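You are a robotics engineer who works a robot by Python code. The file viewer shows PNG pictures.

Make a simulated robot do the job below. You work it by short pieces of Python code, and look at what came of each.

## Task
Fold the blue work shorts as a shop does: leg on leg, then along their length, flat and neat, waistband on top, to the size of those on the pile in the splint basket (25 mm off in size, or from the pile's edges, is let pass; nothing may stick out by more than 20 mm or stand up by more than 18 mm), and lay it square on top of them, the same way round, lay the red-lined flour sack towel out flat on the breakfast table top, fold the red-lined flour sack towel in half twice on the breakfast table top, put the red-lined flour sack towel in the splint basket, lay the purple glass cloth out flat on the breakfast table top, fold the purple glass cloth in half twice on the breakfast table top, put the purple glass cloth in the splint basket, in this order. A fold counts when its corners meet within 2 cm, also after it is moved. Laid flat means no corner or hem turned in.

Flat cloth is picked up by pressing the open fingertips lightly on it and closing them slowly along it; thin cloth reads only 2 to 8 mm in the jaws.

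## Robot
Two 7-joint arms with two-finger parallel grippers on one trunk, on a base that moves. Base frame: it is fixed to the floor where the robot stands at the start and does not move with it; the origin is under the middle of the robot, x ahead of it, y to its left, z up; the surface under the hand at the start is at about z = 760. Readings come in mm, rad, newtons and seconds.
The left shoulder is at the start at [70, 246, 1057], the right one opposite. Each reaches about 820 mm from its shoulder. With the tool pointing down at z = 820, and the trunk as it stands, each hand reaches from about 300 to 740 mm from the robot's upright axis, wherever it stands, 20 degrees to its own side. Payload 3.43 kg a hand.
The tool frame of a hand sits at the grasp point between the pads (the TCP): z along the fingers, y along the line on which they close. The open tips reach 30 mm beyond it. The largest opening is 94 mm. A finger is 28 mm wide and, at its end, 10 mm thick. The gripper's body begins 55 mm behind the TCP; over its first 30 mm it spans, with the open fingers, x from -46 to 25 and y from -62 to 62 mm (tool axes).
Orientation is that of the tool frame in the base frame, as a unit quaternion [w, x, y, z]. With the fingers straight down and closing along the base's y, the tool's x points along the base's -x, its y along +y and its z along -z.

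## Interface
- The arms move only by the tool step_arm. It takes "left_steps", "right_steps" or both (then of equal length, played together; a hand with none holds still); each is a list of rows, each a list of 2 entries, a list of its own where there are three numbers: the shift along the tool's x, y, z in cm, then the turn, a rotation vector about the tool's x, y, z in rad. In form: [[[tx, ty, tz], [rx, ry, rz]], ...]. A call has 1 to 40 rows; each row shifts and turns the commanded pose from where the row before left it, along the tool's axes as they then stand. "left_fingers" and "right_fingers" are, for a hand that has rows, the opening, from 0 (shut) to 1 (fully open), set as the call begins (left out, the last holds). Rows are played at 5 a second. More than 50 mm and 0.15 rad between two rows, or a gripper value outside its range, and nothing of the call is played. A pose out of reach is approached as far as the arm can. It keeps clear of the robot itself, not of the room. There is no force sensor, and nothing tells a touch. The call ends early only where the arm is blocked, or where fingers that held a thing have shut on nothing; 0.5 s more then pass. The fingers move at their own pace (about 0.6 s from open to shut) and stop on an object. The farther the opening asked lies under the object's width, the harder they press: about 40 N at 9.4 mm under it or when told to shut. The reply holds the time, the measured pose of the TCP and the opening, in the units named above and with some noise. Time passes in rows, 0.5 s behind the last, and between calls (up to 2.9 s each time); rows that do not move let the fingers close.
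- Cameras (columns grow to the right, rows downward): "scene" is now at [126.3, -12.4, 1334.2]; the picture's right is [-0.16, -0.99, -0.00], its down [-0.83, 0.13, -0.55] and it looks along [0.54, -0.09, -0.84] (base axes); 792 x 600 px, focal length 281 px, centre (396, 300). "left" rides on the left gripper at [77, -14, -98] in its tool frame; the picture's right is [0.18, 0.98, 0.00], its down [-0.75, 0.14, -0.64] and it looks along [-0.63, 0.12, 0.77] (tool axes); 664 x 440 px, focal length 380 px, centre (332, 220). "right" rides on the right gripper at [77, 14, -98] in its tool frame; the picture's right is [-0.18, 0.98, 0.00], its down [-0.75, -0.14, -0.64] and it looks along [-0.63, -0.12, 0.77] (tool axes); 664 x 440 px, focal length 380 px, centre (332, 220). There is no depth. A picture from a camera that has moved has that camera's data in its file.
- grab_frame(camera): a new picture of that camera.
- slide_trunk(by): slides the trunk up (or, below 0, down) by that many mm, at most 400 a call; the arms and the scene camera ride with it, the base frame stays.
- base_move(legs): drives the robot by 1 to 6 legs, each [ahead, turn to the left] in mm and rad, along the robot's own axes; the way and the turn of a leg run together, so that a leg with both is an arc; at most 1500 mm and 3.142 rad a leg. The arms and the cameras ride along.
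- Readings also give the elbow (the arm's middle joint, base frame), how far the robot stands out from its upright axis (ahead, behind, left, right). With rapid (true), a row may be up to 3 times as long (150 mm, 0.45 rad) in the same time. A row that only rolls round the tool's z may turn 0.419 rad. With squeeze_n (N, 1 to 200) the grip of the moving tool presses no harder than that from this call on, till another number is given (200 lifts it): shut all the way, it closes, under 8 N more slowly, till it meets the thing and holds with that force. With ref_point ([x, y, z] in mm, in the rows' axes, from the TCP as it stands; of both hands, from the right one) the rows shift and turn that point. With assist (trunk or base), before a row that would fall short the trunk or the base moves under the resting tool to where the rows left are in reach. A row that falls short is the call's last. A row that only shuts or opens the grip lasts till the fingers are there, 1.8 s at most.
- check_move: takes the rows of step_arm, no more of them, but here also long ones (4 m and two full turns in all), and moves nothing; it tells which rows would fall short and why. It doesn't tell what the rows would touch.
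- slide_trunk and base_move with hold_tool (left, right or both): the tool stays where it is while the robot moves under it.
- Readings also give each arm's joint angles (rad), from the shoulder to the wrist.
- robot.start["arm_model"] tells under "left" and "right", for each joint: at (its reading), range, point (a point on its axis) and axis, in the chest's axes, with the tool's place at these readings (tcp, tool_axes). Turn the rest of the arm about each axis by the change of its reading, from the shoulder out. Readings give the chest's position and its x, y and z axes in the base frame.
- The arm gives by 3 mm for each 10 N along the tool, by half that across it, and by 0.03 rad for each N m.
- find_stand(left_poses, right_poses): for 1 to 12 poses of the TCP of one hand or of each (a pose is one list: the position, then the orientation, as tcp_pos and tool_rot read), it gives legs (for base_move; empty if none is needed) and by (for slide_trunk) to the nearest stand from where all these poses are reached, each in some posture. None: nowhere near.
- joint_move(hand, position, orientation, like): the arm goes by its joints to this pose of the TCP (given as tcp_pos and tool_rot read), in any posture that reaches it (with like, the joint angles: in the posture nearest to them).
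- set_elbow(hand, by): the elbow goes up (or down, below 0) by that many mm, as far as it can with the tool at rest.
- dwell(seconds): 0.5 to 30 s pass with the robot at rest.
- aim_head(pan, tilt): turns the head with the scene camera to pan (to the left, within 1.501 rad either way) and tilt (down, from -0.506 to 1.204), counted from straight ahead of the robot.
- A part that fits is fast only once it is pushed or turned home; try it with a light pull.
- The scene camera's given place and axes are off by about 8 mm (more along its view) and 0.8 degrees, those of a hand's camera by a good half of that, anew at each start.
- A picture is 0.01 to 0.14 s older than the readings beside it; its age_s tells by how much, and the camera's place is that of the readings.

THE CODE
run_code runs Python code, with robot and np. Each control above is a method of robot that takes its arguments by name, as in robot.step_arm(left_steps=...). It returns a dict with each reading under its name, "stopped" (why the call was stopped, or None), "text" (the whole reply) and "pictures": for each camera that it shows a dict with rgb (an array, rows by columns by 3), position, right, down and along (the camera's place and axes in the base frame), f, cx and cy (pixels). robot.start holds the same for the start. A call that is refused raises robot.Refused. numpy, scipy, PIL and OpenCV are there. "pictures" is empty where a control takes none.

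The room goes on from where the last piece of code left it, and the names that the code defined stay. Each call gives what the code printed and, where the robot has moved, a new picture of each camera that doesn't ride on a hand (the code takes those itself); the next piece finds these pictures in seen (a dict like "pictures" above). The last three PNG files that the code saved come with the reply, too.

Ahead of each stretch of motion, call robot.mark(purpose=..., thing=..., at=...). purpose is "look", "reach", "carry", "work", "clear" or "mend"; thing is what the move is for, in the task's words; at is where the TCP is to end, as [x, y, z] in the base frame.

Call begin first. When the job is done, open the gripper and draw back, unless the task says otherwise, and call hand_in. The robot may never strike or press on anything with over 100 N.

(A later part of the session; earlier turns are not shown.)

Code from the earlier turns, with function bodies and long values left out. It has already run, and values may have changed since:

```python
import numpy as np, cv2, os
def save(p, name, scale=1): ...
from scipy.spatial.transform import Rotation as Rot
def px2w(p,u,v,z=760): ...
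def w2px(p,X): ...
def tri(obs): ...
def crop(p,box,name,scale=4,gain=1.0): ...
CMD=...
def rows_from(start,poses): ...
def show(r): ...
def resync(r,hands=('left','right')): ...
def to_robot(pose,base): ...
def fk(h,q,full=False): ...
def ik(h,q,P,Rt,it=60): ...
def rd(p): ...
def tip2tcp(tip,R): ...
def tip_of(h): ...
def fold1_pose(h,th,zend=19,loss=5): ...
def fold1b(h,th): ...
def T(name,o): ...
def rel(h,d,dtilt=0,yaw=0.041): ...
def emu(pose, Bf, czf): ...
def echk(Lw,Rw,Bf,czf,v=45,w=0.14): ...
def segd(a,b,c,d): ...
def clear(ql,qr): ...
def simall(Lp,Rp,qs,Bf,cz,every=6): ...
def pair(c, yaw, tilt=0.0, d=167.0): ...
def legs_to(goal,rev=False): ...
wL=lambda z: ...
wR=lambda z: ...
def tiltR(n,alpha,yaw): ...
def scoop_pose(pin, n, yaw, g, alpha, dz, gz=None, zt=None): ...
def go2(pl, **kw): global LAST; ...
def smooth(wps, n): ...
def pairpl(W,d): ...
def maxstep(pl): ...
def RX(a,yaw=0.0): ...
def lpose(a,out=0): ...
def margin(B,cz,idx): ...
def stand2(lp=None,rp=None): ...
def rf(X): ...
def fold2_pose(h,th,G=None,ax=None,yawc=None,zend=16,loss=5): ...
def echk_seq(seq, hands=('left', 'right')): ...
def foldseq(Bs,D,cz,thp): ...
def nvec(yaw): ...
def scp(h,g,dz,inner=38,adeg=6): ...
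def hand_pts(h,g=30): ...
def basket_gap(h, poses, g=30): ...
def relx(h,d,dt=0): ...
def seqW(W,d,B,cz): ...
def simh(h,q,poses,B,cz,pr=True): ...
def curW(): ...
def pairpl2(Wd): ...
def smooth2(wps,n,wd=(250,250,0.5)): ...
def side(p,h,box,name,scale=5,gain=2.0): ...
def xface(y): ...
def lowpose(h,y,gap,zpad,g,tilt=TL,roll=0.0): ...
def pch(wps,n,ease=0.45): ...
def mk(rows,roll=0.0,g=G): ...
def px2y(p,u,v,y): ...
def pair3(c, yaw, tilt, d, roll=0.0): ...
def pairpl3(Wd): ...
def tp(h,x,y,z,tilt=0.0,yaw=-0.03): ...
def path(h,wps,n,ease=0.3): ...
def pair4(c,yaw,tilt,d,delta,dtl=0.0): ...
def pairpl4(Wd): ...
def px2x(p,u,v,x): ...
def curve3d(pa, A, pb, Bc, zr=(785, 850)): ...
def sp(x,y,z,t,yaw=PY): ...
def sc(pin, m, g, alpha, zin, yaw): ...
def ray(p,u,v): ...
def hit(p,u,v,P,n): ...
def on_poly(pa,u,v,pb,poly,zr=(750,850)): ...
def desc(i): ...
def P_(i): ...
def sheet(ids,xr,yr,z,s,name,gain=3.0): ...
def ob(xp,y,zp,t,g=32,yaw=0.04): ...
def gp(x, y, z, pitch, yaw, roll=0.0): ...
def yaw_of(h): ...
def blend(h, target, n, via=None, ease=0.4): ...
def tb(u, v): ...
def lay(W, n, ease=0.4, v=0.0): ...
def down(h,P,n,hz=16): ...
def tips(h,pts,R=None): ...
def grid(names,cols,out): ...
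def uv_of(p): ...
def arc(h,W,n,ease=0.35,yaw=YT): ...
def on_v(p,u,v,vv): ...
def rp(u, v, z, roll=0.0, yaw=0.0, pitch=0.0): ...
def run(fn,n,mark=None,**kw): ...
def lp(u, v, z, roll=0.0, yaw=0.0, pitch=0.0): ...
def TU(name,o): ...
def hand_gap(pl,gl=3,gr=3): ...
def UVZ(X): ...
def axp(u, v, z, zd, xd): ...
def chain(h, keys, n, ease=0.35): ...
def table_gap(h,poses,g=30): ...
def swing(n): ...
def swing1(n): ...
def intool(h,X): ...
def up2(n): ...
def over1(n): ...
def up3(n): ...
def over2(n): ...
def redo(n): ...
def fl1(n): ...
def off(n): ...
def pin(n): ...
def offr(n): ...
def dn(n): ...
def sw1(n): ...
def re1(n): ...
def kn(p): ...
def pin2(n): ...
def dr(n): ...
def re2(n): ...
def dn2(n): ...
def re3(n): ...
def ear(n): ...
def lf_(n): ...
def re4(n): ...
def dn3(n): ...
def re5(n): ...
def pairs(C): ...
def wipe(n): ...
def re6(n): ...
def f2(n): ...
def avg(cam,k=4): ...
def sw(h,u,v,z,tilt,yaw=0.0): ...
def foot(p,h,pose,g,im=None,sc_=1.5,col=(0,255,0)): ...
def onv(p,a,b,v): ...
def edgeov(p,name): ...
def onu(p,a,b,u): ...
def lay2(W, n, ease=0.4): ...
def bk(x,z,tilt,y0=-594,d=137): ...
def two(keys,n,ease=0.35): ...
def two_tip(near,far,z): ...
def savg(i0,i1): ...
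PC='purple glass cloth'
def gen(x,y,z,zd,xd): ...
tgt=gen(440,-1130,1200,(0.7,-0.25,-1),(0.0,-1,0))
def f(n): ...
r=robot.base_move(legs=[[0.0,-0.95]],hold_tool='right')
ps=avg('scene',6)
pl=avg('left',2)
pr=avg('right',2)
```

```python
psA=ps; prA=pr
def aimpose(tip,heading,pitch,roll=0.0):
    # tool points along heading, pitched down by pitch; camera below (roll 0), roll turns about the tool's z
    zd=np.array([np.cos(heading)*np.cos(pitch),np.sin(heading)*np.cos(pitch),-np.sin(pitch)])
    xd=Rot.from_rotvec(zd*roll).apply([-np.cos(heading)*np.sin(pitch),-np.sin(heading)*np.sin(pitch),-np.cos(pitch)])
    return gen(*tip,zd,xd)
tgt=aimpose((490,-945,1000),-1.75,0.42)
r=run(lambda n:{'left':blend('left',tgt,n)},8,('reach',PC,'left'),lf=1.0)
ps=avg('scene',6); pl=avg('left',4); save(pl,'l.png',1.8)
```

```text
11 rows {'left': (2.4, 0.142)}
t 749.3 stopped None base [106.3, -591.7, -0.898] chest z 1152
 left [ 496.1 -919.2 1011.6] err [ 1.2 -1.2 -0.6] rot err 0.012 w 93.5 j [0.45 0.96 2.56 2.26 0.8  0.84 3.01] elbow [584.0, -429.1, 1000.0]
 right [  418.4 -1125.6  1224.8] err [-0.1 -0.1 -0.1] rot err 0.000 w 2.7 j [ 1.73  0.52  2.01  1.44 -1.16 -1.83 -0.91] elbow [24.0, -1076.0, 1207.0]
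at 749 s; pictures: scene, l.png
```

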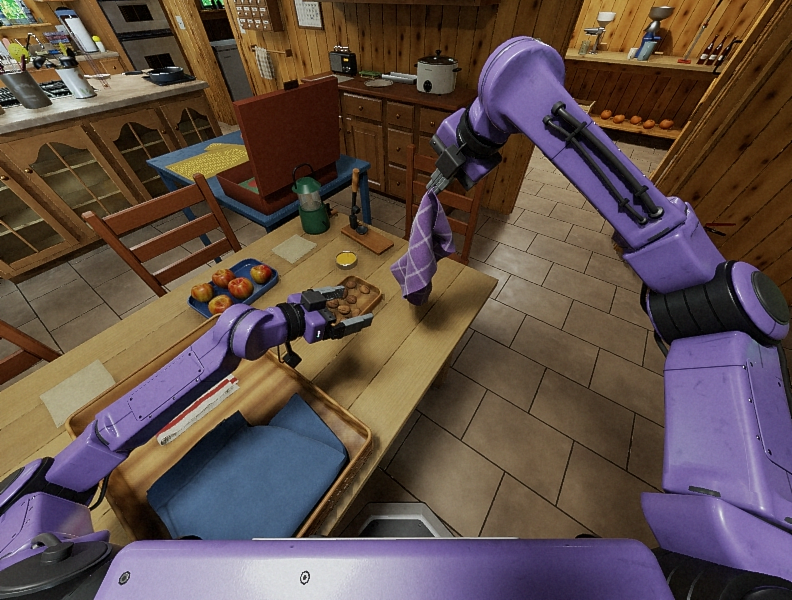

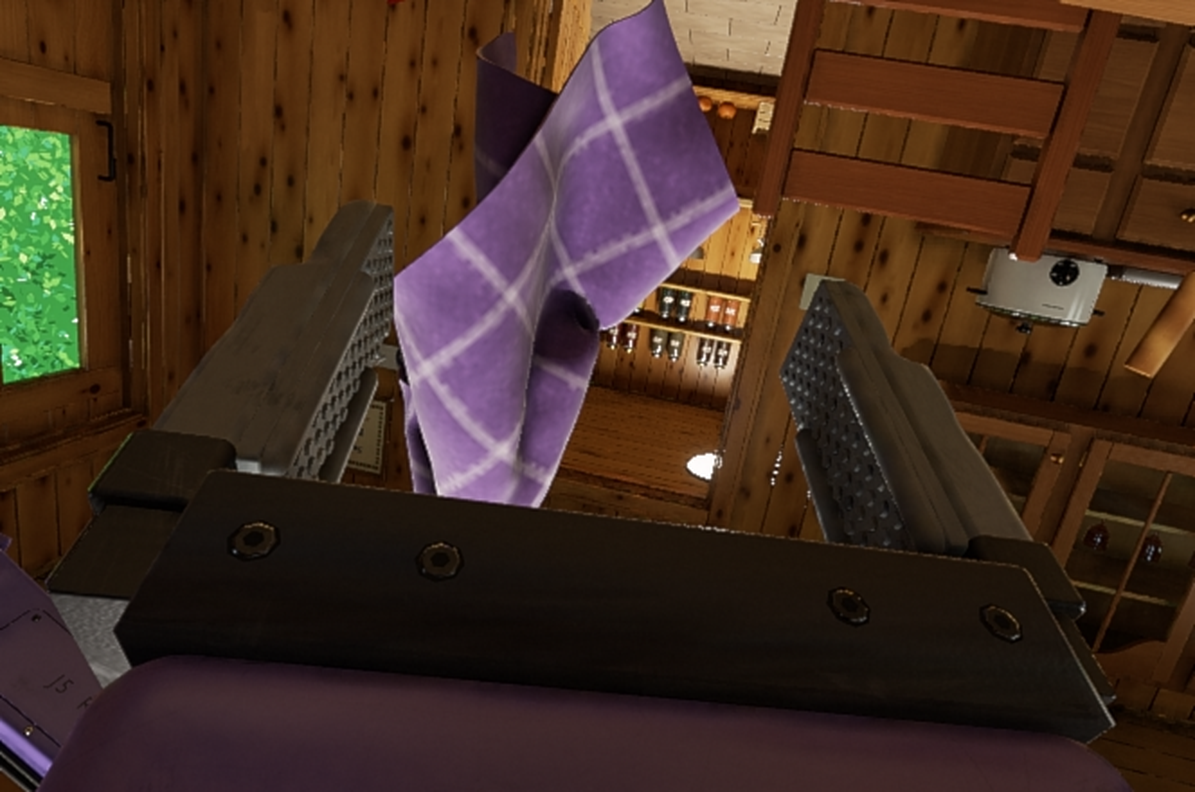

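```python
ps=avg('scene',10); crop(ps,(380,180,470,315),'a.png',8,1.3); crop(pl,(200,0,430,290),'b.png',4,1.3)
for (a,b) in ((366,0),(410,115),(342,68),(331,22),(381,45),(287,18),(220,152),(250,128),(317,152),(287,167)):
    d=ray(pl,a,b); o=np.array(pl['position']); print((a,b),[np.round(w2px(ps,o+d*t)[0],1).tolist() for t in (260,300,340,380)])
```

```text
(366, 0) [[389.3, 305.3], [399.7, 299.5], [409.3, 294.2], [418.3, 289.2]]
(410, 115) [[378.3, 279.8], [387.7, 270.9], [396.5, 262.5], [404.9, 254.6]]
(342, 68) [[393.2, 295.1], [404.4, 287.9], [415.0, 281.1], [425.0, 274.7]]
(331, 22) [[395.3, 304.8], [406.7, 298.9], [417.3, 293.3], [427.2, 288.0]]
(381, 45) [[386.3, 295.8], [396.5, 288.9], [405.9, 282.5], [414.7, 276.5]]
(287, 18) [[402.4, 310.4], [414.9, 304.9], [426.6, 299.8], [437.7, 295.0]]
(220, 152) [[412.0, 294.2], [427.7, 285.7], [442.9, 277.4], [457.8, 269.3]]
(250, 128) [[408.1, 294.4], [422.6, 286.3], [436.6, 278.5], [450.0, 271.0]]
(317, 152) [[395.1, 280.6], [407.5, 271.0], [419.3, 261.7], [430.7, 252.9]]
(287, 167) [[399.9, 281.2], [413.4, 271.2], [426.4, 261.7], [439.0, 252.5]]
at 749 s; pictures: a.png, b.png
```

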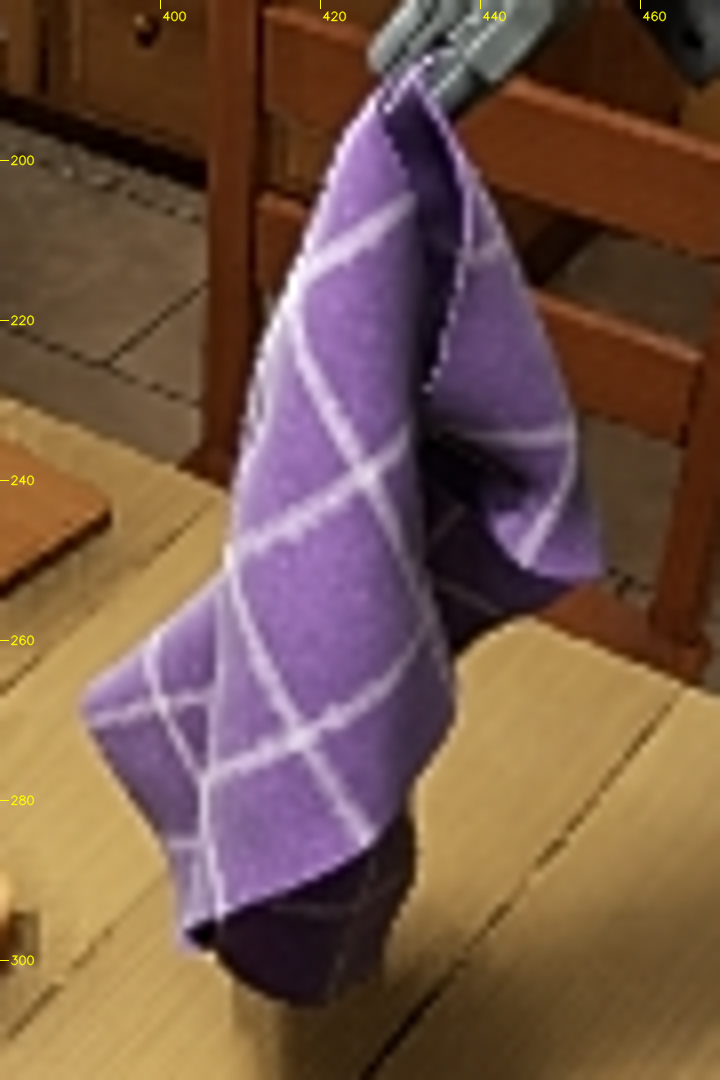

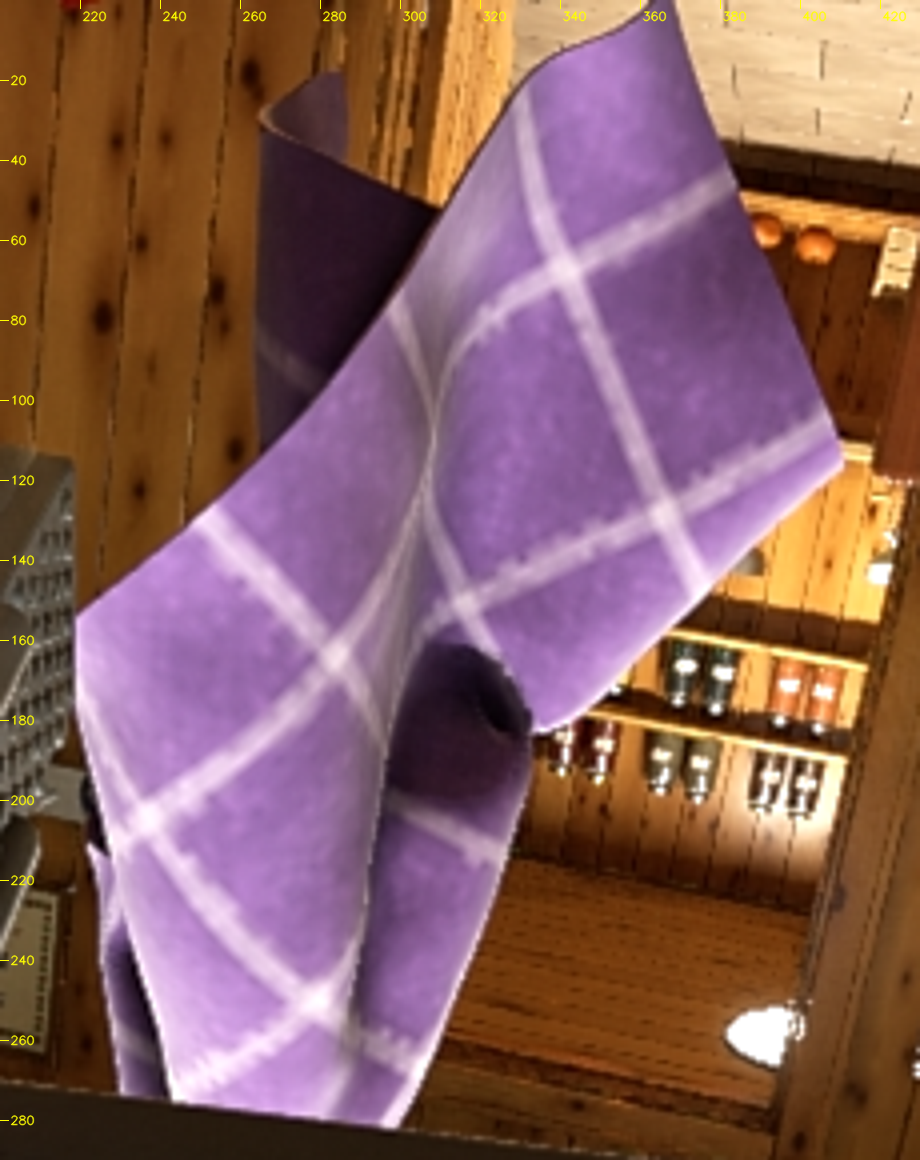

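```python
F={}
F['L1']=T('L1',[(pl,366,-6),(ps,402.3,298.7)])
F['h1a']=T('h1a',[(pl,383,45),(ps,401,285.5)])
F['h1b']=T('h1b',[(pl,407,105),(ps,391,270)])
F['x']=T('x',[(pl,342,67),(ps,405.5,286)])
F['x2']=T('x2',[(pl,367,128),(ps,400.3,268)])
F['h2a']=T('h2a',[(pl,331,22),(ps,408,299)])
F['h2b']=T('h2b',[(pl,298,74),(ps,407.5,294.5)])
F['h2c']=T('h2c',[(pl,251,128),(ps,426,285.5)])
F['x3']=T('x3',[(pl,285,166),(ps,417.3,272.3)])
F['x4']=T('x4',[(pl,236,205),(ps,433,258)])
F['x5']=T('x5',[(pl,279,251),(ps,425.3,239.3)])
print(np.round(tip_of('right')))
ks=list(F); print(np.linalg.norm(F['h1a']-F['L1']),np.linalg.norm(F['h1b']-F['h1a']),np.linalg.norm(F['x2']-F['h1b']),np.linalg.norm(F['x3']-F['h2c']),np.linalg.norm(F['L1']-tip_of('right')))
```

```text
L1 [  479.3 -1091.1   896.2] [0.6 0.6]
h1a [  496.7 -1107.    923.6] [0.2 0.2]
h1b [  524.9 -1102.8   964.5] [1.4 1.4]
x [  471.3 -1094.1   946.2] [1.5 1.5]
x2 [  497.1 -1104.9   986.2] [0.6 0.6]
h2a [  457.4 -1085.1   917.6] [0.9 0.9]
h2b [  444.6 -1065.7   958. ] [0.7 0.7]
h2c [  408.1 -1083.8   999.8] [1.4 1.4]
x3 [  436.8 -1086.4  1023.6] [2.7 2.7]
x4 [  402.2 -1097.   1069.4] [3.6 3.6]
x5 [  436.6 -1106.7  1102.7] [3.5 3.5]
[  435. -1132.  1201.]
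36.18251963900344 49.83670907367702 35.386767169563576 37.33020978492703 310.4536364091122
at 749 s; pictures: none, as the robot has not moved
```

```python
robot.mark(purpose='carry',thing=PC,at=[418.,-1126.,1325.])
r=robot.slide_trunk(by=100); LAST=r; resync(r); show(r)
Rz_=Rot.from_euler('z',-0.75)
tipR=np.array([425,-1095,1440.])
tR=tip2tcp(tipR,Rz_*CMD['right'][1])
L1p=tipR+Rz_.apply(F['L1']-np.array([435,-1132,1201.])); print(L1p)
hd=-1.15; el=0.55; dv=np.array([np.cos(hd)*np.cos(el),np.sin(hd)*np.cos(el),np.sin(el)])
tL=aimpose(L1p-dv*75+[0,0,15],hd,-el)
def f(n): return {'right':blend('right',tR,n),'left':blend('left',tL,n)}
pl_=f(12); print(hand_gap(pl_,60,3),basket_gap('left',pl_['left'],60),maxstep(pl_))
print(robot.check_move(**{h+'_steps':rows_from(CMD[h],pl_[h]) for h in pl_})['text'][:500])
```

```text
t 751.2 stopped None base [106.3, -591.7, -0.898] chest z 1252
 left [ 496.4 -919.8 1110.9] err [0. 0. 0.] rot err 0.000 w 93.5 j [0.45 0.96 2.56 2.26 0.8  0.84 3.01] elbow [585.0, -430.0, 1101.0]
 right [  418.8 -1126.1  1324.5] err [0. 0. 0.] rot err 0.000 w 2.7 j [ 1.73  0.52  2.01  1.44 -1.16 -1.82 -0.92] elbow [24.0, -1076.0, 1307.0]
[  485.29317083 -1095.2647029   1135.17794288]
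[252. 252. 254. 257. 262. 267. 274. 282. 290. 298. 305. 311.] (np.float64(143.5), np.float64(943.0)) {'right': (np.float64(15.0), np.float64(0.076)), 'left': (np.float64(11.1), np.float64(0.115))}
left hand would fall short: row 1, 2, 3, 4, 5, 6, 7, 8, 9, 10, 11, 12 (row 1: joint 3, 7 at its end (1 is at the shoulder); short by 4.0 mm and 0.052 rad; another posture of the arm reaches the last pose; with assist the robot looks for a place from which the rows are in reach)
at 752 s; pictures: scene
```

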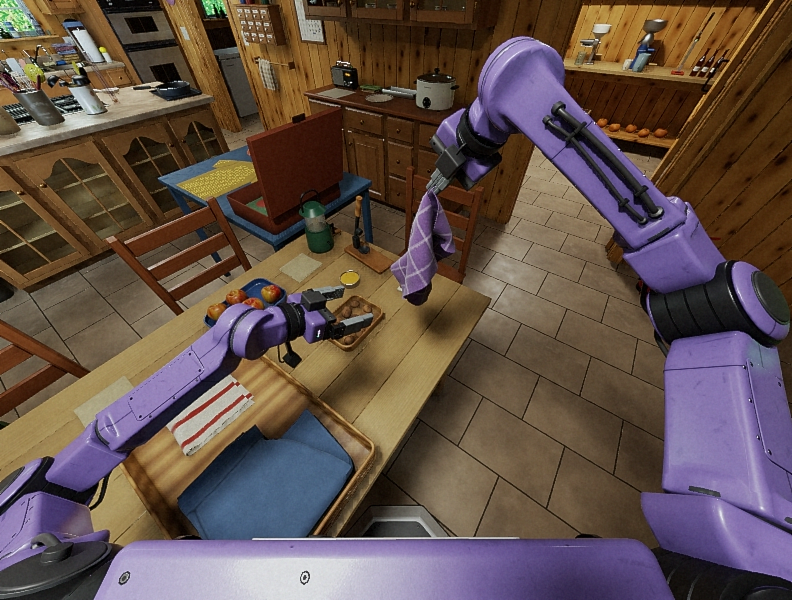

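```python
AM=robot.start['arm_model']
for k,v in AM['left'].items(): print(k,v)
print(AM['right']['range'])
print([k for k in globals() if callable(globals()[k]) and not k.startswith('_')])
```

```text
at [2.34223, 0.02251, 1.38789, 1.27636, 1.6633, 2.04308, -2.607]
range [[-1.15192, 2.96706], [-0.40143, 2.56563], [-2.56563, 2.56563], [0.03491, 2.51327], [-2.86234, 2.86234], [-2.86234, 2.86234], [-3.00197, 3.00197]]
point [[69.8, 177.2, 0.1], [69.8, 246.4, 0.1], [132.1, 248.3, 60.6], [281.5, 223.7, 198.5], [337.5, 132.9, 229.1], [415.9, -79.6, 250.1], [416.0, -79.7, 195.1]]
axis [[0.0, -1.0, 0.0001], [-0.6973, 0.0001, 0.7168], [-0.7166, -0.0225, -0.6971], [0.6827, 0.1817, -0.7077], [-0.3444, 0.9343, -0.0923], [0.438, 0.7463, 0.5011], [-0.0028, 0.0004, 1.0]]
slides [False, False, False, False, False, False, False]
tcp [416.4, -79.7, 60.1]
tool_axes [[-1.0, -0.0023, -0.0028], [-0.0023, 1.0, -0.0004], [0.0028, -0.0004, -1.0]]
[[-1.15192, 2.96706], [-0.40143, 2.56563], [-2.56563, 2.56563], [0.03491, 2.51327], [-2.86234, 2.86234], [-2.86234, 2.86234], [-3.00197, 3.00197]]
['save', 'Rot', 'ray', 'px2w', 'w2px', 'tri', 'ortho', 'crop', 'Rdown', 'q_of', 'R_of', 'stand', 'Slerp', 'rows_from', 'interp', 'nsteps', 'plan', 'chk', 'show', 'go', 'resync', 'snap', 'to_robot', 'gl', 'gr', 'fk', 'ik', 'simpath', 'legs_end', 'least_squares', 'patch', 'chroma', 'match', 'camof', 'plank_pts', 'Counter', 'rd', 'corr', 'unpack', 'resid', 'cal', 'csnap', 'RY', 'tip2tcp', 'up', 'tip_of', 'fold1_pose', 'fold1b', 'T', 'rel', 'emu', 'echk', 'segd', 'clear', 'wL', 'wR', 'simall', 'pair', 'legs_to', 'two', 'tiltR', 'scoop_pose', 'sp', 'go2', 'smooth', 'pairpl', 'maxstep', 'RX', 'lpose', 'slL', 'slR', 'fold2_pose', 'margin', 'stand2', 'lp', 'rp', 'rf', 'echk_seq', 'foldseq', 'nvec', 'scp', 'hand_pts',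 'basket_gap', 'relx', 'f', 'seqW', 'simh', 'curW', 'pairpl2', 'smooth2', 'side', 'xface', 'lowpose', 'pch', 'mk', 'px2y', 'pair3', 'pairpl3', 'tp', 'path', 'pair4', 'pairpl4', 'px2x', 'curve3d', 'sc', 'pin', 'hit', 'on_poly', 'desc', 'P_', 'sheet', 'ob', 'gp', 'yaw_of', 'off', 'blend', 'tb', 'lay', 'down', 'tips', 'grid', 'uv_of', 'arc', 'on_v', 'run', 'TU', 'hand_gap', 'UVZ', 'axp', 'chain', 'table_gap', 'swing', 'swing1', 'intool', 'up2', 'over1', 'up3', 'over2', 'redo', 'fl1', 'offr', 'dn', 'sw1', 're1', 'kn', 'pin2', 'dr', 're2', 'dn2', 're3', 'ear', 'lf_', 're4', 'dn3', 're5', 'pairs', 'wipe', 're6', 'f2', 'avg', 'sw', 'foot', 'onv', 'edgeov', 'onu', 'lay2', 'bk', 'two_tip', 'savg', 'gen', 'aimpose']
at 752 s; pictures: none, as the robot has not moved
```

```python
def iks(h,pose,B=None,cz=None,n=60,seed=0):
    B=B or LAST['robot x, y, heading']; cz=cz or LAST['chest position'][2]
    p,R=to_robot(pose,B); rg=np.array(AM[h]['range']); rs=np.random.RandomState(seed); out=[]
    Rb=Rot.from_euler('z',B[2])
    for k in range(n):
        q,ep,er=ik(h,rs.uniform(rg[:,0],rg[:,1]),p-[0,0,cz],R.as_matrix(),it=80)
        if ep<1 and er<0.01 and all(np.abs(q-o[0]).max()>0.35 for o in out):
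            out.append((q,Rb.apply(fk(h,q,True)[2][3])+[B[0],B[1],cz],np.minimum(q-rg[:,0],rg[:,1]-q).min()))
    q0=np.array(LAST[h+'_joint angles']); out.sort(key=lambda o:np.linalg.norm(o[0]-q0))
    return out
for hd,roll in ((-1.15,0),(-1.7,0),(-2.1,0),(-1.15,np.pi),(-1.6,np.pi)):
    dv=np.array([np.cos(hd)*np.cos(el),np.sin(hd)*np.cos(el),np.sin(el)])
    print('hd',hd,'roll',roll)
    for q,e,m in iks('left',aimpose(L1p+dv*25,hd,-el,roll))[:5]: print('  ',np.round(q,2),np.round(e),round(m,2))
    print('   ',robot.check_move(left_steps=rows_from(CMD['left'],blend('left',aimpose(L1p-dv*60,hd,-el,roll-(0.01 if roll else 0)),20)))['text'][:200])
```

```text
hd -1.15 roll 0
   [ 0.36 -0.06  2.55  1.45  1.02 -0.55  2.42] [ 393. -611.  992.] 0.02
   [ 0.49  0.09  2.34  1.45  1.43 -0.73  2.31] [ 443. -610. 1006.] 0.22
   [ 0.8   0.28  1.92  1.45  1.97 -1.1   2.37] [ 517. -624. 1060.] 0.64
   [ 1.12  0.33  1.5   1.45  2.4  -1.43  2.56] [ 553. -651. 1128.] 0.44
   [ 1.44  0.24  1.09  1.45  2.84 -1.73  2.84] [ 553. -687. 1202.] 0.02
    left hand would fall short: row 6, 7, 8, 9, 10, 11, 12, 13, 14, 15, 16, 19 (row 6: joint 3, 7 at its end (1 is at the shoulder); short by 4.0 mm and 0.052 rad; another posture of the arm reaches the l
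hd -1.7 roll 0
   [ 1.04  0.47  1.67  1.4  -2.07  0.91 -0.45] [ 571. -612. 1118.] 0.79
   [ 0.61  0.29  2.31  1.4  -2.84  0.55  0.06] [ 501. -595. 1031.] 0.02
   [ 1.63  0.27  0.8   1.4  -1.6   1.53 -0.61] [ 565. -680. 1249.] 0.67
   [ 1.91 -0.38  0.01  1.4  -1.03  2.11 -0.43] [ 422. -766. 1313.] 0.02
   [ 0.73  0.38  2.12  1.4   0.97 -0.64 -2.98] [ 530. -596. 1056.] 0.02
    left hand would fall short: row 17, 18, 19 (row 17: joint 7 at its end (1 is at the shoulder); short by 5.0 mm and 0.035 rad; another posture of the arm reaches the last pose; with assist the robot lo
hd -2.1 roll 0
   [0.65 0.15 2.55 1.15 2.46 0.99 0.86] [ 485. -627. 1037.] 0.02
   [0.76 0.28 2.29 1.15 2.84 0.95 0.68] [ 519. -621. 1059.] 0.02
   [ 1.02  0.41  1.81  1.15 -2.84  1.02  0.35] [ 560. -626. 1113.] 0.02
   [ 1.54  0.29  0.89  1.15 -2.1   1.48 -0.07] [ 567. -676. 1224.] 0.7
   [ 0.65  0.15  2.55  1.15 -0.16 -0.99 -1.76] [ 485. -627. 1037.] 0.02
    every row is in reach
hd -1.15 roll 3.141592653589793
   [ 1.08  0.33  1.55  1.45 -1.58  1.39  1.74] [ 550. -647. 1120.] 0.73
   [ 0.47  0.07  2.37  1.45 -2.13  0.7   1.95] [ 436. -610. 1003.] 0.19
   [ 1.5   0.21  1.02  1.45 -1.32  1.78  1.79] [ 549. -694. 1215.] 0.61
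   [ 1.83 -0.15  0.49  1.45 -0.9   2.07  2.03] [ 472. -749. 1301.] 0.25
   [ 0.51  0.11  2.31  1.45  1.47 -0.76 -0.84] [ 450. -610. 1009.] 0.25
    left hand would fall short: row 13, 14, 15, 16, 17, 18, 19, 20 (row 13: joint 3, 5 at its end (1 is at the shoulder); short by 2.0 mm and 0.105 rad; another posture of the arm reaches the last pose; w
hd -1.6 roll 3.141592653589793
   [ 0.74  0.38  2.07  1.43 -2.26  0.67  2.68] [ 531. -597. 1056.] 0.32
   [ 1.53  0.34  0.97  1.43 -1.58  1.44  2.39] [ 574. -666. 1224.] 0.61
   [ 0.62  0.3   2.25  1.43  0.92 -0.56 -0.  ] [ 505. -594. 1033.] 0.31
   [ 0.77  0.39  2.04  1.43  1.28 -0.69 -0.13] [ 536. -598. 1062.] 0.53
   [ 1.93 -0.38  0.06  1.43 -0.94  2.09  2.64] [ 420. -766. 1318.] 0.02
    every row is in reach
at 753 s; pictures: scene
```

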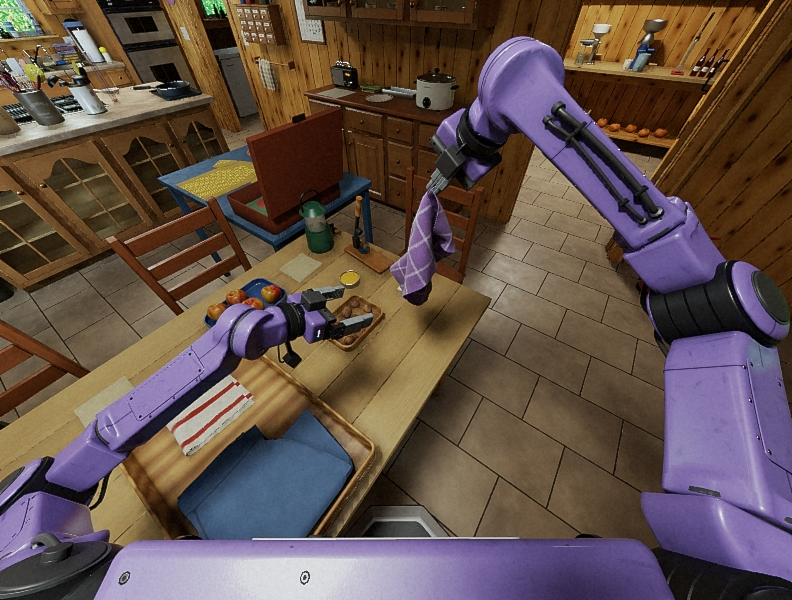

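```python
def fkw(h,q,B=None,cz=None):
    B=B or LAST['robot x, y, heading']; cz=cz or LAST['chest position'][2]; Rb=Rot.from_euler('z',B[2])
    P,R=fk(h,q); return (Rb.apply(P)+[B[0],B[1],cz],Rb*Rot.from_matrix(R))
def jpath(h,target,like,n,ease=0.35):
    B=LAST['robot x, y, heading']; cz=LAST['chest position'][2]
    p,R=to_robot(target,B); q1,ep,er=ik(h,like,p-[0,0,cz],R.as_matrix(),it=150); q0=np.array(LAST[h+'_joint angles'])
    a=fkw(h,q0); b=fkw(h,q1); d0=CMD[h][0]-a[0]; d1=target[0]-b[0]; r0=(CMD[h][1]*a[1].inv()).as_rotvec(); r1=(target[1]*b[1].inv()).as_rotvec()
    s=np.linspace(0,1,n+1)[1:]; s=(1-ease)*s+ease*(0.5-0.5*np.cos(np.pi*s)); out=[]
    for t in s:
        P,R=fkw(h,q0+(q1-q0)*t); out.append((P+d0*(1-t)+d1*t,Rot.from_rotvec(r0*(1-t)+r1*t)*R))
    return out
hd=-1.15; dv=np.array([np.cos(hd)*np.cos(el),np.sin(hd)*np.cos(el),np.sin(el)])
tL=aimpose(L1p-dv*70+[0,0,12],hd,-el)
lk=[0.55,0.15,2.25,1.7,1.45,-0.8,2.3]
def f(n): return {'right':blend('right',tR,n),'left':jpath('left',tL,lk,n)}
pl_=f(14); print(hand_gap(pl_,60,3),basket_gap('left',pl_['left'],60),maxstep(pl_))
print([np.round(p[0]+p[1].apply([0,0,30])).tolist() for p in pl_['left']])
print(robot.check_move(**{h+'_steps':rows_from(CMD[h],pl_[h]) for h in pl_})['text'][:500])
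print(robot.check_move(left_steps=rows_from(CMD['left'],pl_['left']+[aimpose(L1p+dv*25+[0,0,12],hd,-el),aimpose((470,-1050,1300),-1.5,0.3),aimpose((470,-1000,1280),-2.0,0.8)]))['text'][:500])
```

```text
[245. 239. 234. 228. 225. 226. 231. 238. 247. 259. 273. 286. 299. 311.] (np.float64(171.3), np.float64(942.6)) {'right': (np.float64(12.9), np.float64(0.066)), 'left': (np.float64(14.3), np.float64(0.112))}
[[484.0, -958.0, 1102.0], [476.0, -970.0, 1107.0], [469.0, -983.0, 1112.0], [463.0, -996.0, 1118.0], [458.0, -1008.0, 1124.0], [455.0, -1018.0, 1130.0], [454.0, -1027.0, 1134.0], [455.0, -1034.0, 1136.0], [457.0, -1039.0, 1135.0], [458.0, -1042.0, 1132.0], [460.0, -1043.0, 1128.0], [461.0, -1043.0, 1122.0], [461.0, -1042.0, 1116.0], [461.0, -1041.0, 1111.0]]
every row is in reach
left hand would fall short: row 16, 17 (row 16: joint 5 at its end (1 is at the shoulder); short by 104.0 mm and 0.524 rad; another posture of the arm reaches the last pose; with assist the robot looks for a place from which the rows are in reach)
at 753 s; pictures: scene
```

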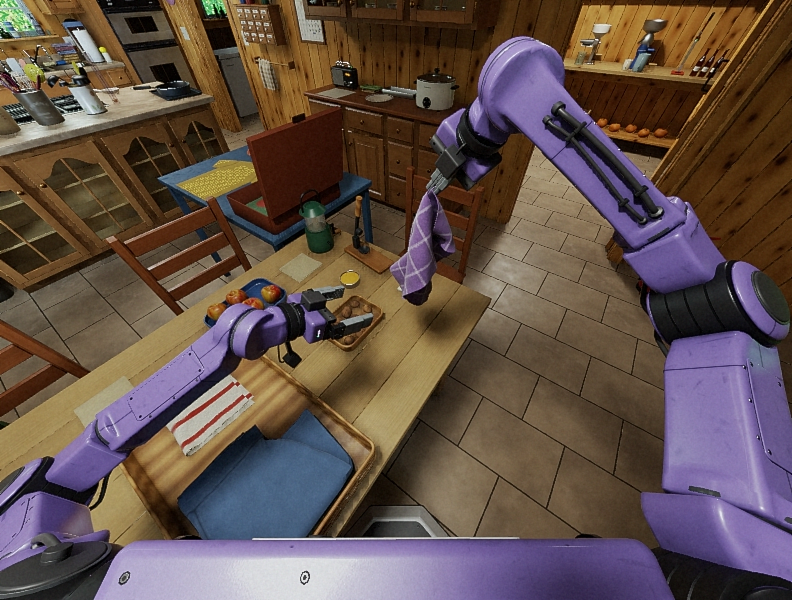

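```python
def bump(poses,v):
    n=len(poses); return [(p+np.array(v)*np.sin(np.pi*(i+1)/n),R) for i,(p,R) in enumerate(poses)]
def f(n): return {'right':blend('right',tR,n),'left':bump(jpath('left',tL,lk,n),(0,42,-18))}
r=run(f,13,('reach',PC,'left'),lf=0.55)
ps=avg('scene',8); pl=avg('left',4); save(pl,'l.png',1.8); crop(ps,(340,60,500,330),'a.png',4,1.2)
```

```text
13 rows {'right': (13.9, 0.071), 'left': (10.2, 0.121)}
t 755.7 stopped None base [106.3, -591.7, -0.898] chest z 1252
 left [  449.7 -1017.2  1094.7] err [-0.8  0.2 -0.2] rot err 0.007 w 52.0 j [ 0.25  0.22  2.31  1.7   1.39 -0.8   2.29] elbow [432.0, -537.0, 979.0]
 right [  416.3 -1078.5  1464.9] err [-0.7  0.5  0.8] rot err 0.004 w 2.7 j [ 2.25  0.17  1.69  1.   -0.86 -2.26 -0.04] elbow [83.0, -984.0, 1438.0]
at 756 s; pictures: scene, l.png, a.png
```

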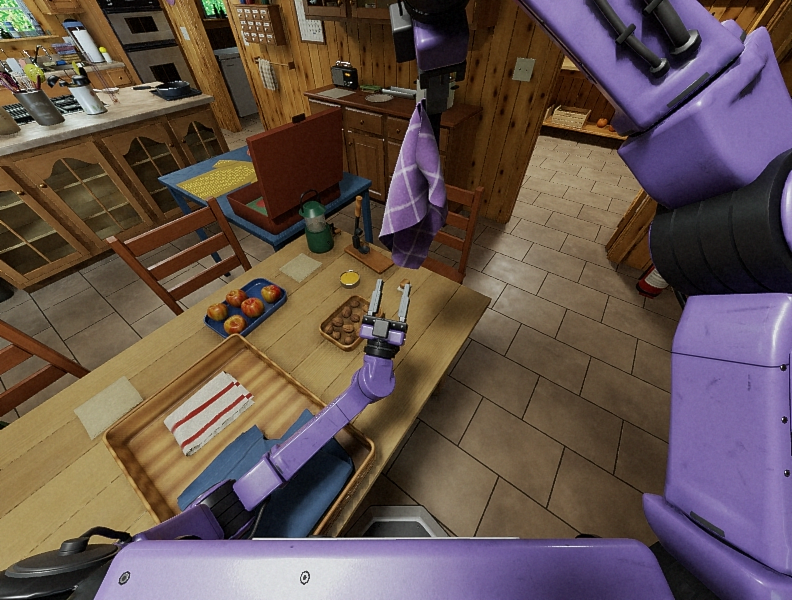

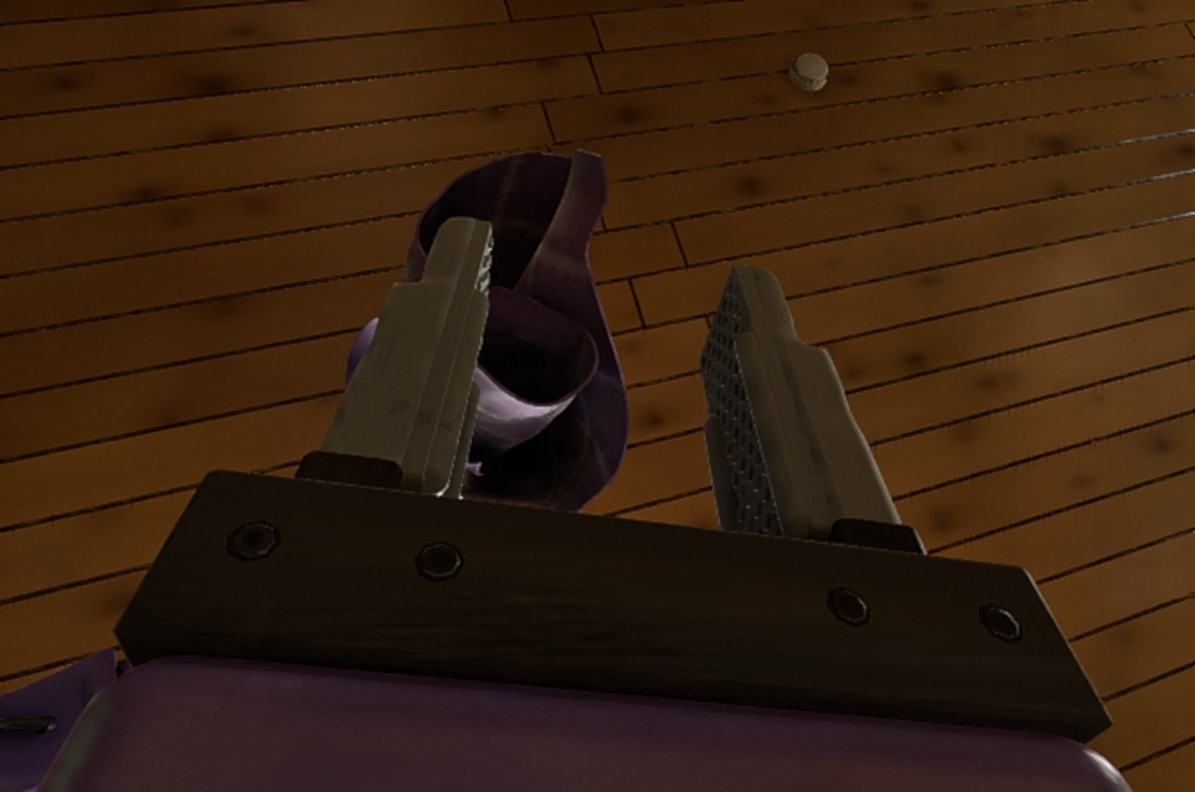

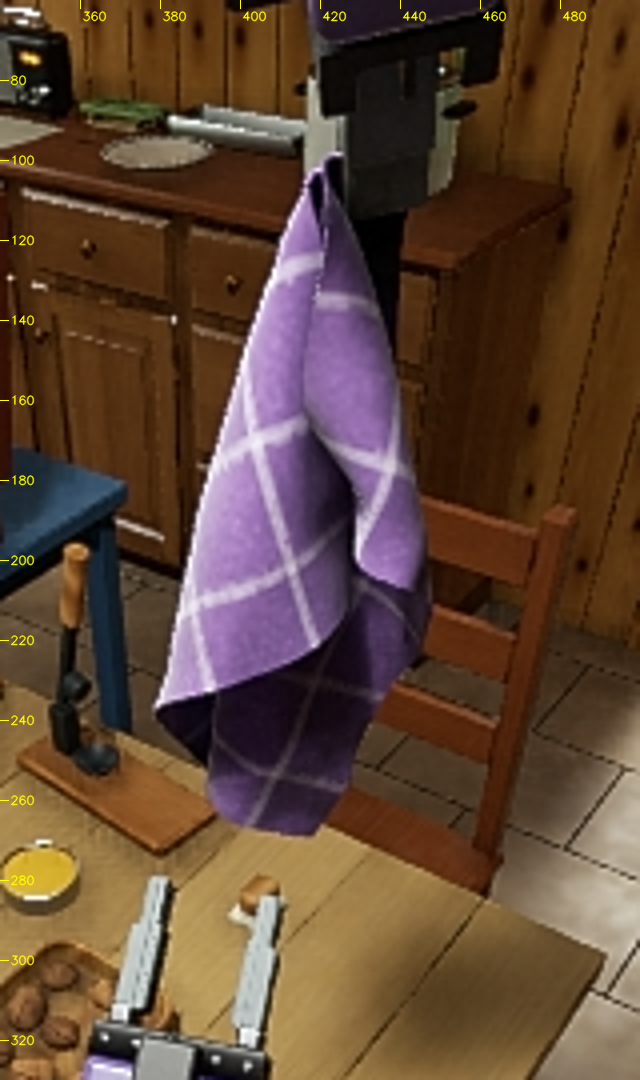

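```python
pl=avg('left',8); crop(pl,(180,60,400,300),'a.png',4,3.0); ps=avg('scene',10); crop(ps,(365,190,455,285),'b.png',10,1.7)
print(w2px(pl,L1p)[0],w2px(ps,L1p)[0])
for (a,b) in ((320,85),(335,87),(327,140),(348,230),(330,200),(300,225),(290,160),(295,86),(235,125)):
    d=ray(pl,a,b); o=np.array(pl['position']); print((a,b),[np.round(w2px(ps,o+d*t)[0],1).tolist() for t in (200,230,260,290,320)])
```

```text
[339.91536424  84.38303777] [401.89432777 256.7985904 ]
(320, 85) [[405.5, 261.6], [407.1, 248.4], [408.8, 235.0], [410.5, 221.4], [412.2, 207.5]]
(335, 87) [[402.4, 261.2], [403.5, 248.1], [404.6, 234.7], [405.8, 221.0], [406.9, 207.2]]
(327, 140) [[400.0, 262.3], [400.8, 248.7], [401.6, 234.7], [402.4, 220.2], [403.3, 205.3]]
(348, 230) [[387.1, 267.6], [385.6, 254.0], [384.1, 239.7], [382.4, 224.6], [380.7, 208.7]]
(330, 200) [[394.1, 265.5], [393.9, 251.7], [393.7, 237.3], [393.4, 222.3], [393.2, 206.5]]
(300, 225) [[398.8, 268.7], [399.4, 255.1], [400.0, 240.7], [400.7, 225.5], [401.4, 209.4]]
(290, 160) [[406.6, 264.5], [408.5, 250.9], [410.5, 236.8], [412.6, 222.0], [414.7, 206.7]]
(295, 86) [[410.5, 262.5], [412.9, 249.3], [415.4, 235.9], [417.9, 222.3], [420.5, 208.3]]
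(235, 125) [[420.4, 266.6], [424.7, 253.6], [429.1, 240.1], [433.6, 226.1], [438.3, 211.6]]
at 756 s; pictures: a.png, b.png
```

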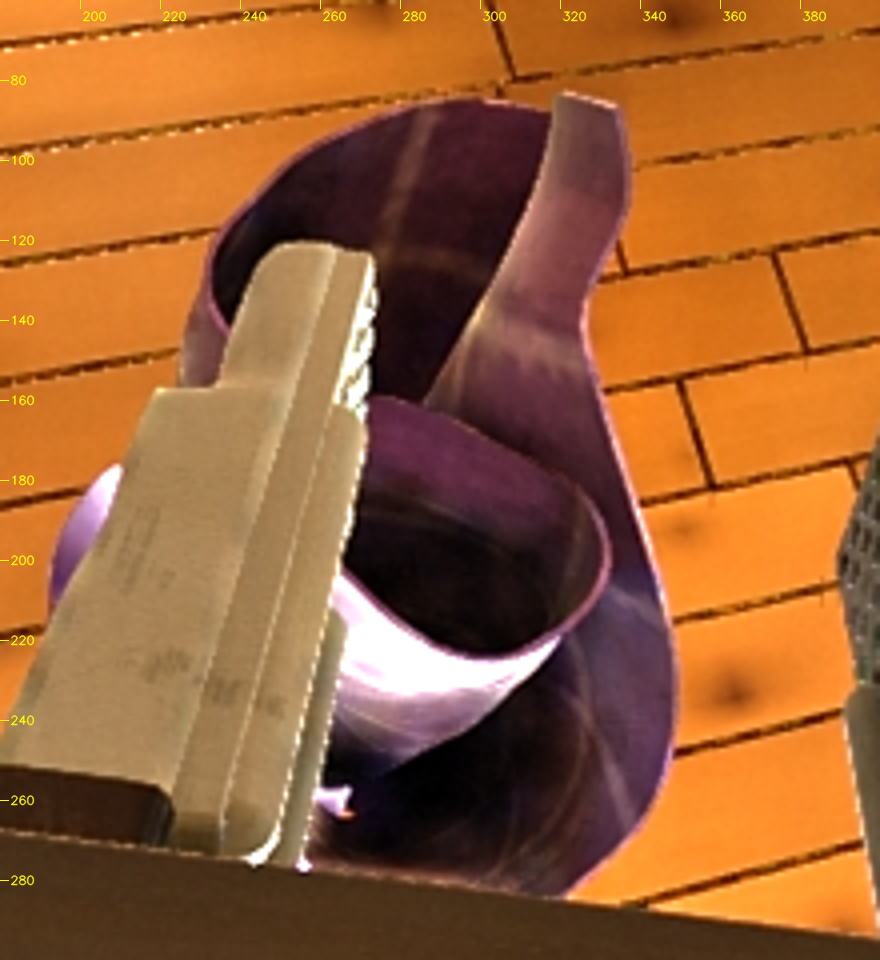

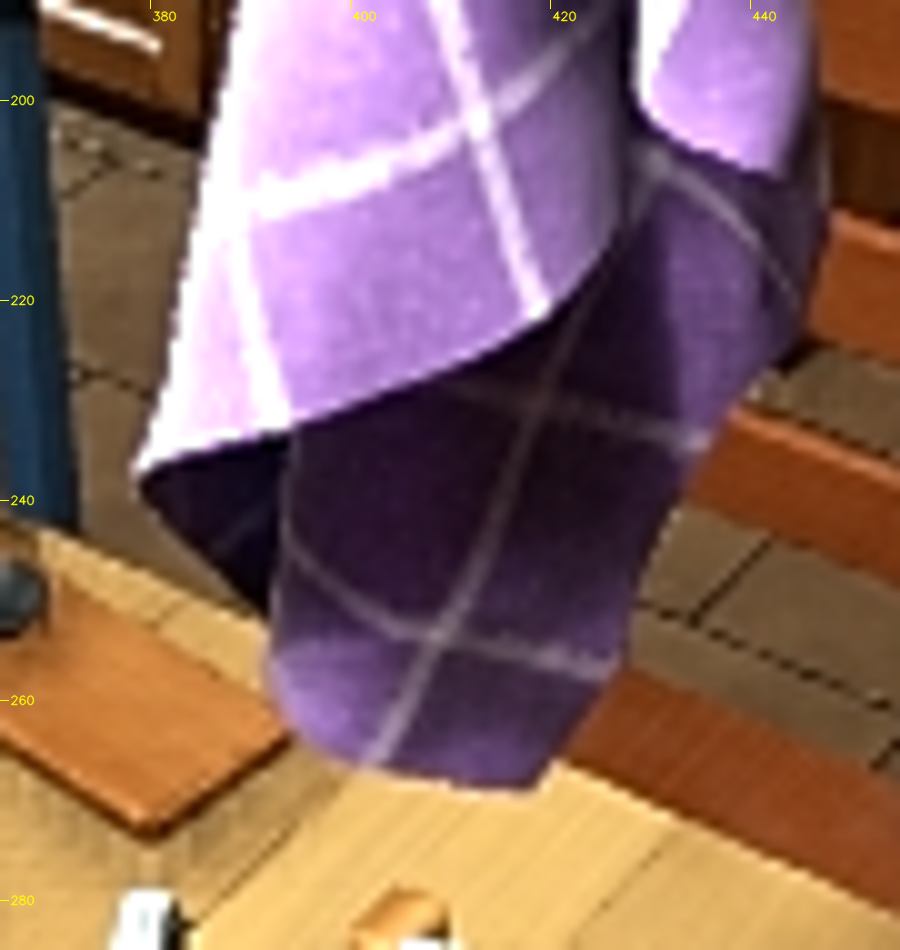

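```python
G={}
G['tube']=T('tube',[(pl,332,200),(ps,392,257)])
G['h2b']=T('h2b',[(pl,348,235),(ps,378.5,237)])
G['stripe2']=T('stripe2',[(pl,339,266),(ps,394,232.5)])
for nm,(a,b) in dict(L2=(418.5,269),s1=(402.5,266.5),s2=(426,257),s3=(435,234)).items():
    d=ray(ps,a,b); o=np.array(ps['position']); print(nm,[(t,np.round(w2px(pl,o+d*t)[0]).tolist()) for t in (580,600,620,640,660)])
for k in G: print(k,np.round(intool('left',G[k]),1))
print('L1p',np.round(intool('left',L1p),1))
for (a,b) in ((335,86),(319,83)):
    d=ray(pl,a,b); o=np.array(pl['position']); X=o+d*(L1p[2]-o[2])/d[2]; print(np.round(X),np.round(intool('left',X),1))
```

```text
tube [  472.4 -1046.7  1173.4] [1.6 1.6]
h2b [  490.8 -1033.2  1224.2] [4.4 4.4]
stripe2 [  469.4 -1028.5  1244.2] [12.7 12.7]
L2 [(580, [224.0, 206.0]), (600, [231.0, 171.0]), (620, [239.0, 132.0]), (640, [247.0, 91.0]), (660, [256.0, 45.0])]
s1 [(580, [286.0, 223.0]), (600, [297.0, 190.0]), (620, [309.0, 154.0]), (640, [322.0, 115.0]), (660, [337.0, 73.0])]
s2 [(580, [215.0, 186.0]), (600, [221.0, 153.0]), (620, [227.0, 118.0]), (640, [233.0, 80.0]), (660, [240.0, 40.0])]
s3 [(580, [216.0, 166.0]), (600, [221.0, 137.0]), (620, [225.0, 108.0]), (640, [230.0, 77.0]), (660, [236.0, 45.0])]
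tube [-48.3   8.1  41.4]
h2b [-94.1  30.4  63.9]
stripe2 [-118.    12.7   63.2]
L1p [10.2  0.  63.7]
[  482. -1095.  1135.] [ 9.4 -2.5 62.4]
[  475. -1098.  1135.] [  9.4 -10.8  62.4]
at 756 s; pictures: none, as the robot has not moved
```

```python
plA=pl
def tmove(h,d,rv=(0,0,0)):
    R=CMD[h][1]; return tip2tcp(tip_of(h)+R.apply(d),R*Rot.from_rotvec(rv))
tg=tmove('left',(4,-2,36))
r=run(lambda n:{'left':blend('left',tg,n)},4,('reach',PC,'left'))
pl=avg('left',8); crop(pl,(200,60,420,300),'a.png',4,3.0); ps=avg('scene',10); crop(ps,(355,210,455,310),'b.png',9,1.5)
```

```text
4 rows {'left': (10.6, 0.0)}
t 757.0 stopped None base [106.3, -591.7, -0.898] chest z 1252
 left [  461.9 -1048.1  1110. ] err [-0.1  0.1 -0.3] rot err 0.006 w 52.0 j [ 0.34  0.16  2.33  1.61  1.41 -0.76  2.28] elbow [435.0, -567.0, 986.0]
 right [  416.5 -1078.5  1464.9] err [-0.5  0.5  0.8] rot err 0.002 w 2.7 j [ 2.25  0.17  1.69  1.   -0.86 -2.26 -0.04] elbow [82.0, -985.0, 1438.0]
at 757 s; pictures: scene, a.png, b.png
```

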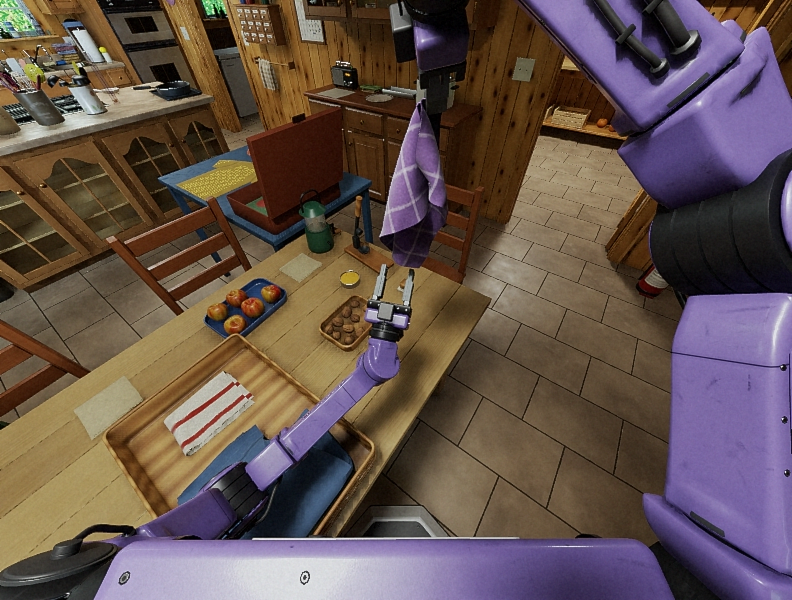

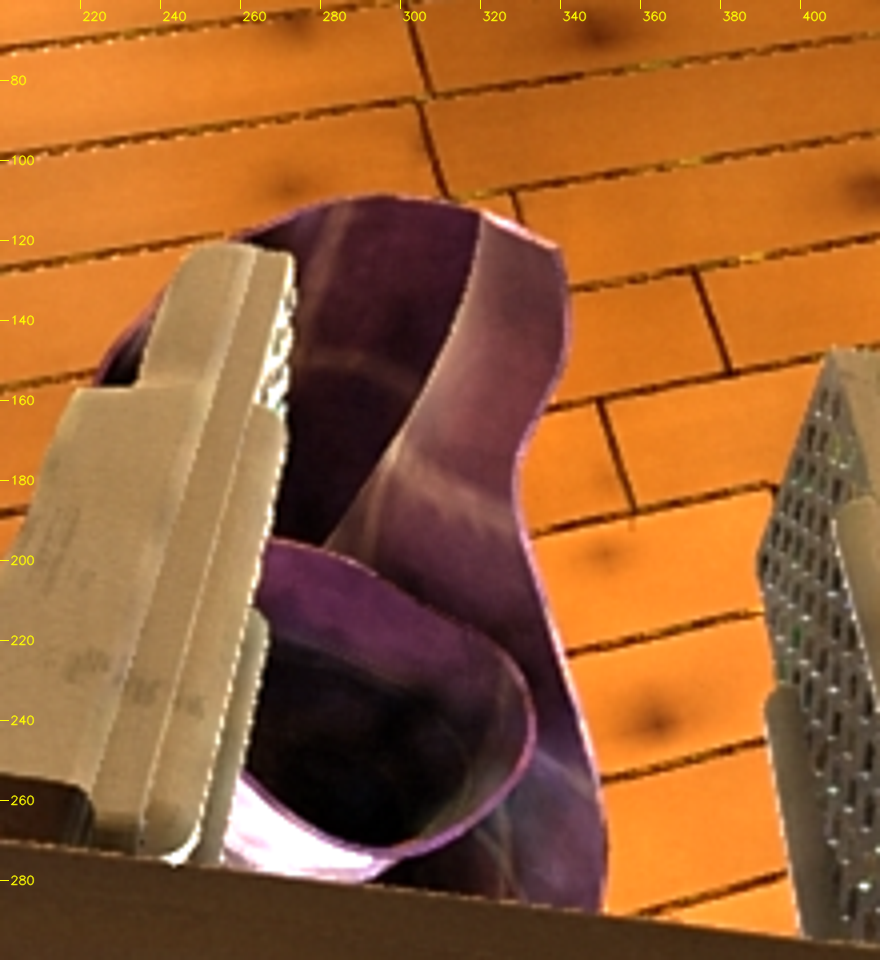

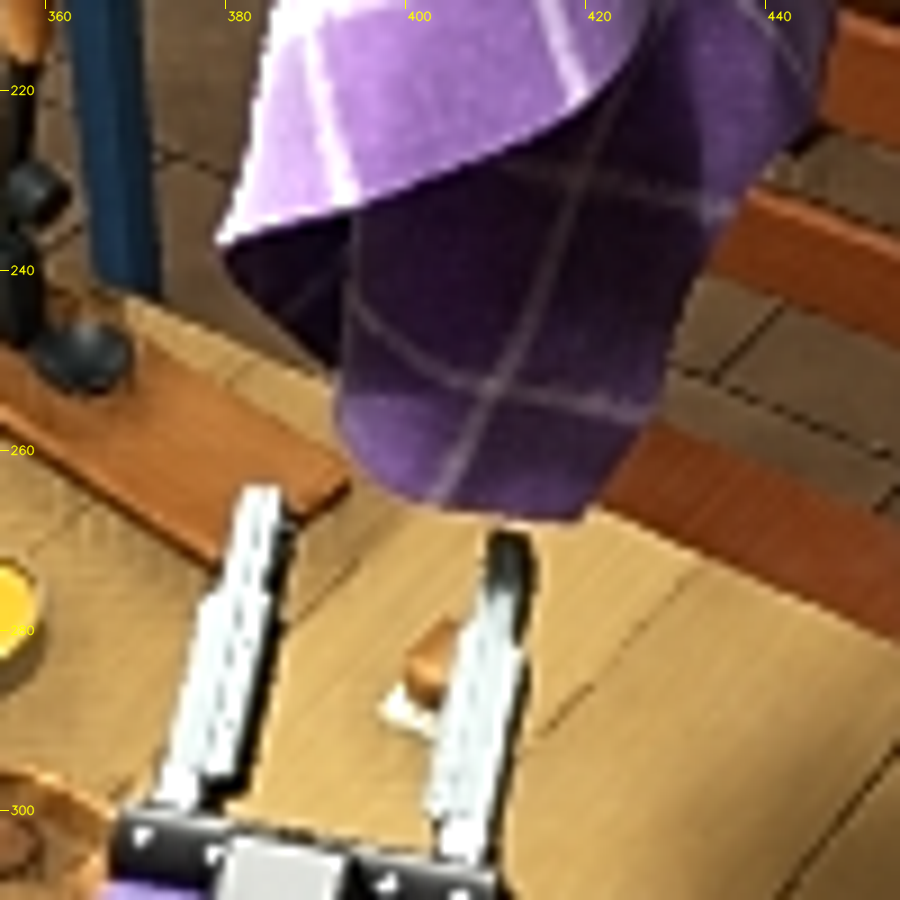

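```python
for nm,a,b in (('corner',(334.5,86),(339.5,122)),('bend',(319.5,83),(320.5,112.5)),('hem2 stripe',(326.5,151),(329.5,192.5)),('stripe x',(300,142),(298.5,174.5)),('hem2 stripe2',(346,216),(347,258)),('hem1 stripe',(287,86),(285,111)),('tube r',(332.5,200),(333.5,240)),('tube near',(300,225),(290,274))):
    X,res=tri([(plA,*a),(pl,*b)]); print(nm,np.round(X),'tool',intool('left',X),np.round(res,1),np.round(w2px(ps,X)[0]))
```

```text
corner [  487. -1102.  1146.] tool [ 0.8  0.9 39.5] [0.8 0.8] [403. 251.]
bend [  492. -1131.  1181.] tool [-14.5  -6.5  81.7] [0.3 0.3] [409. 232.]
hem2 stripe [  478. -1078.  1172.] tool [-35.3   2.7  31. ] [0.6 0.6] [400. 249.]
stripe x [  475. -1111.  1218.] tool [-58.8 -13.8  79.6] [0.2 0.2] [411. 224.]
hem2 stripe2 [  489. -1048.  1218.] tool [-86.1  24.2  35.8] [0.5 0.5] [387. 236.]
hem1 stripe [  481. -1163.  1223.] tool [-37.4 -29.7 125.5] [0.4 0.4] [423. 210.]
tube r [  483. -1062.  1217.] tool [-80.2  14.   44.2] [0. 0.] [393. 234.]
tube near [  450. -1044.  1191.] tool [-73.1  -9.1   4.7] [2. 2.] [400. 255.]
at 757 s; pictures: none, as the robot has not moved
```

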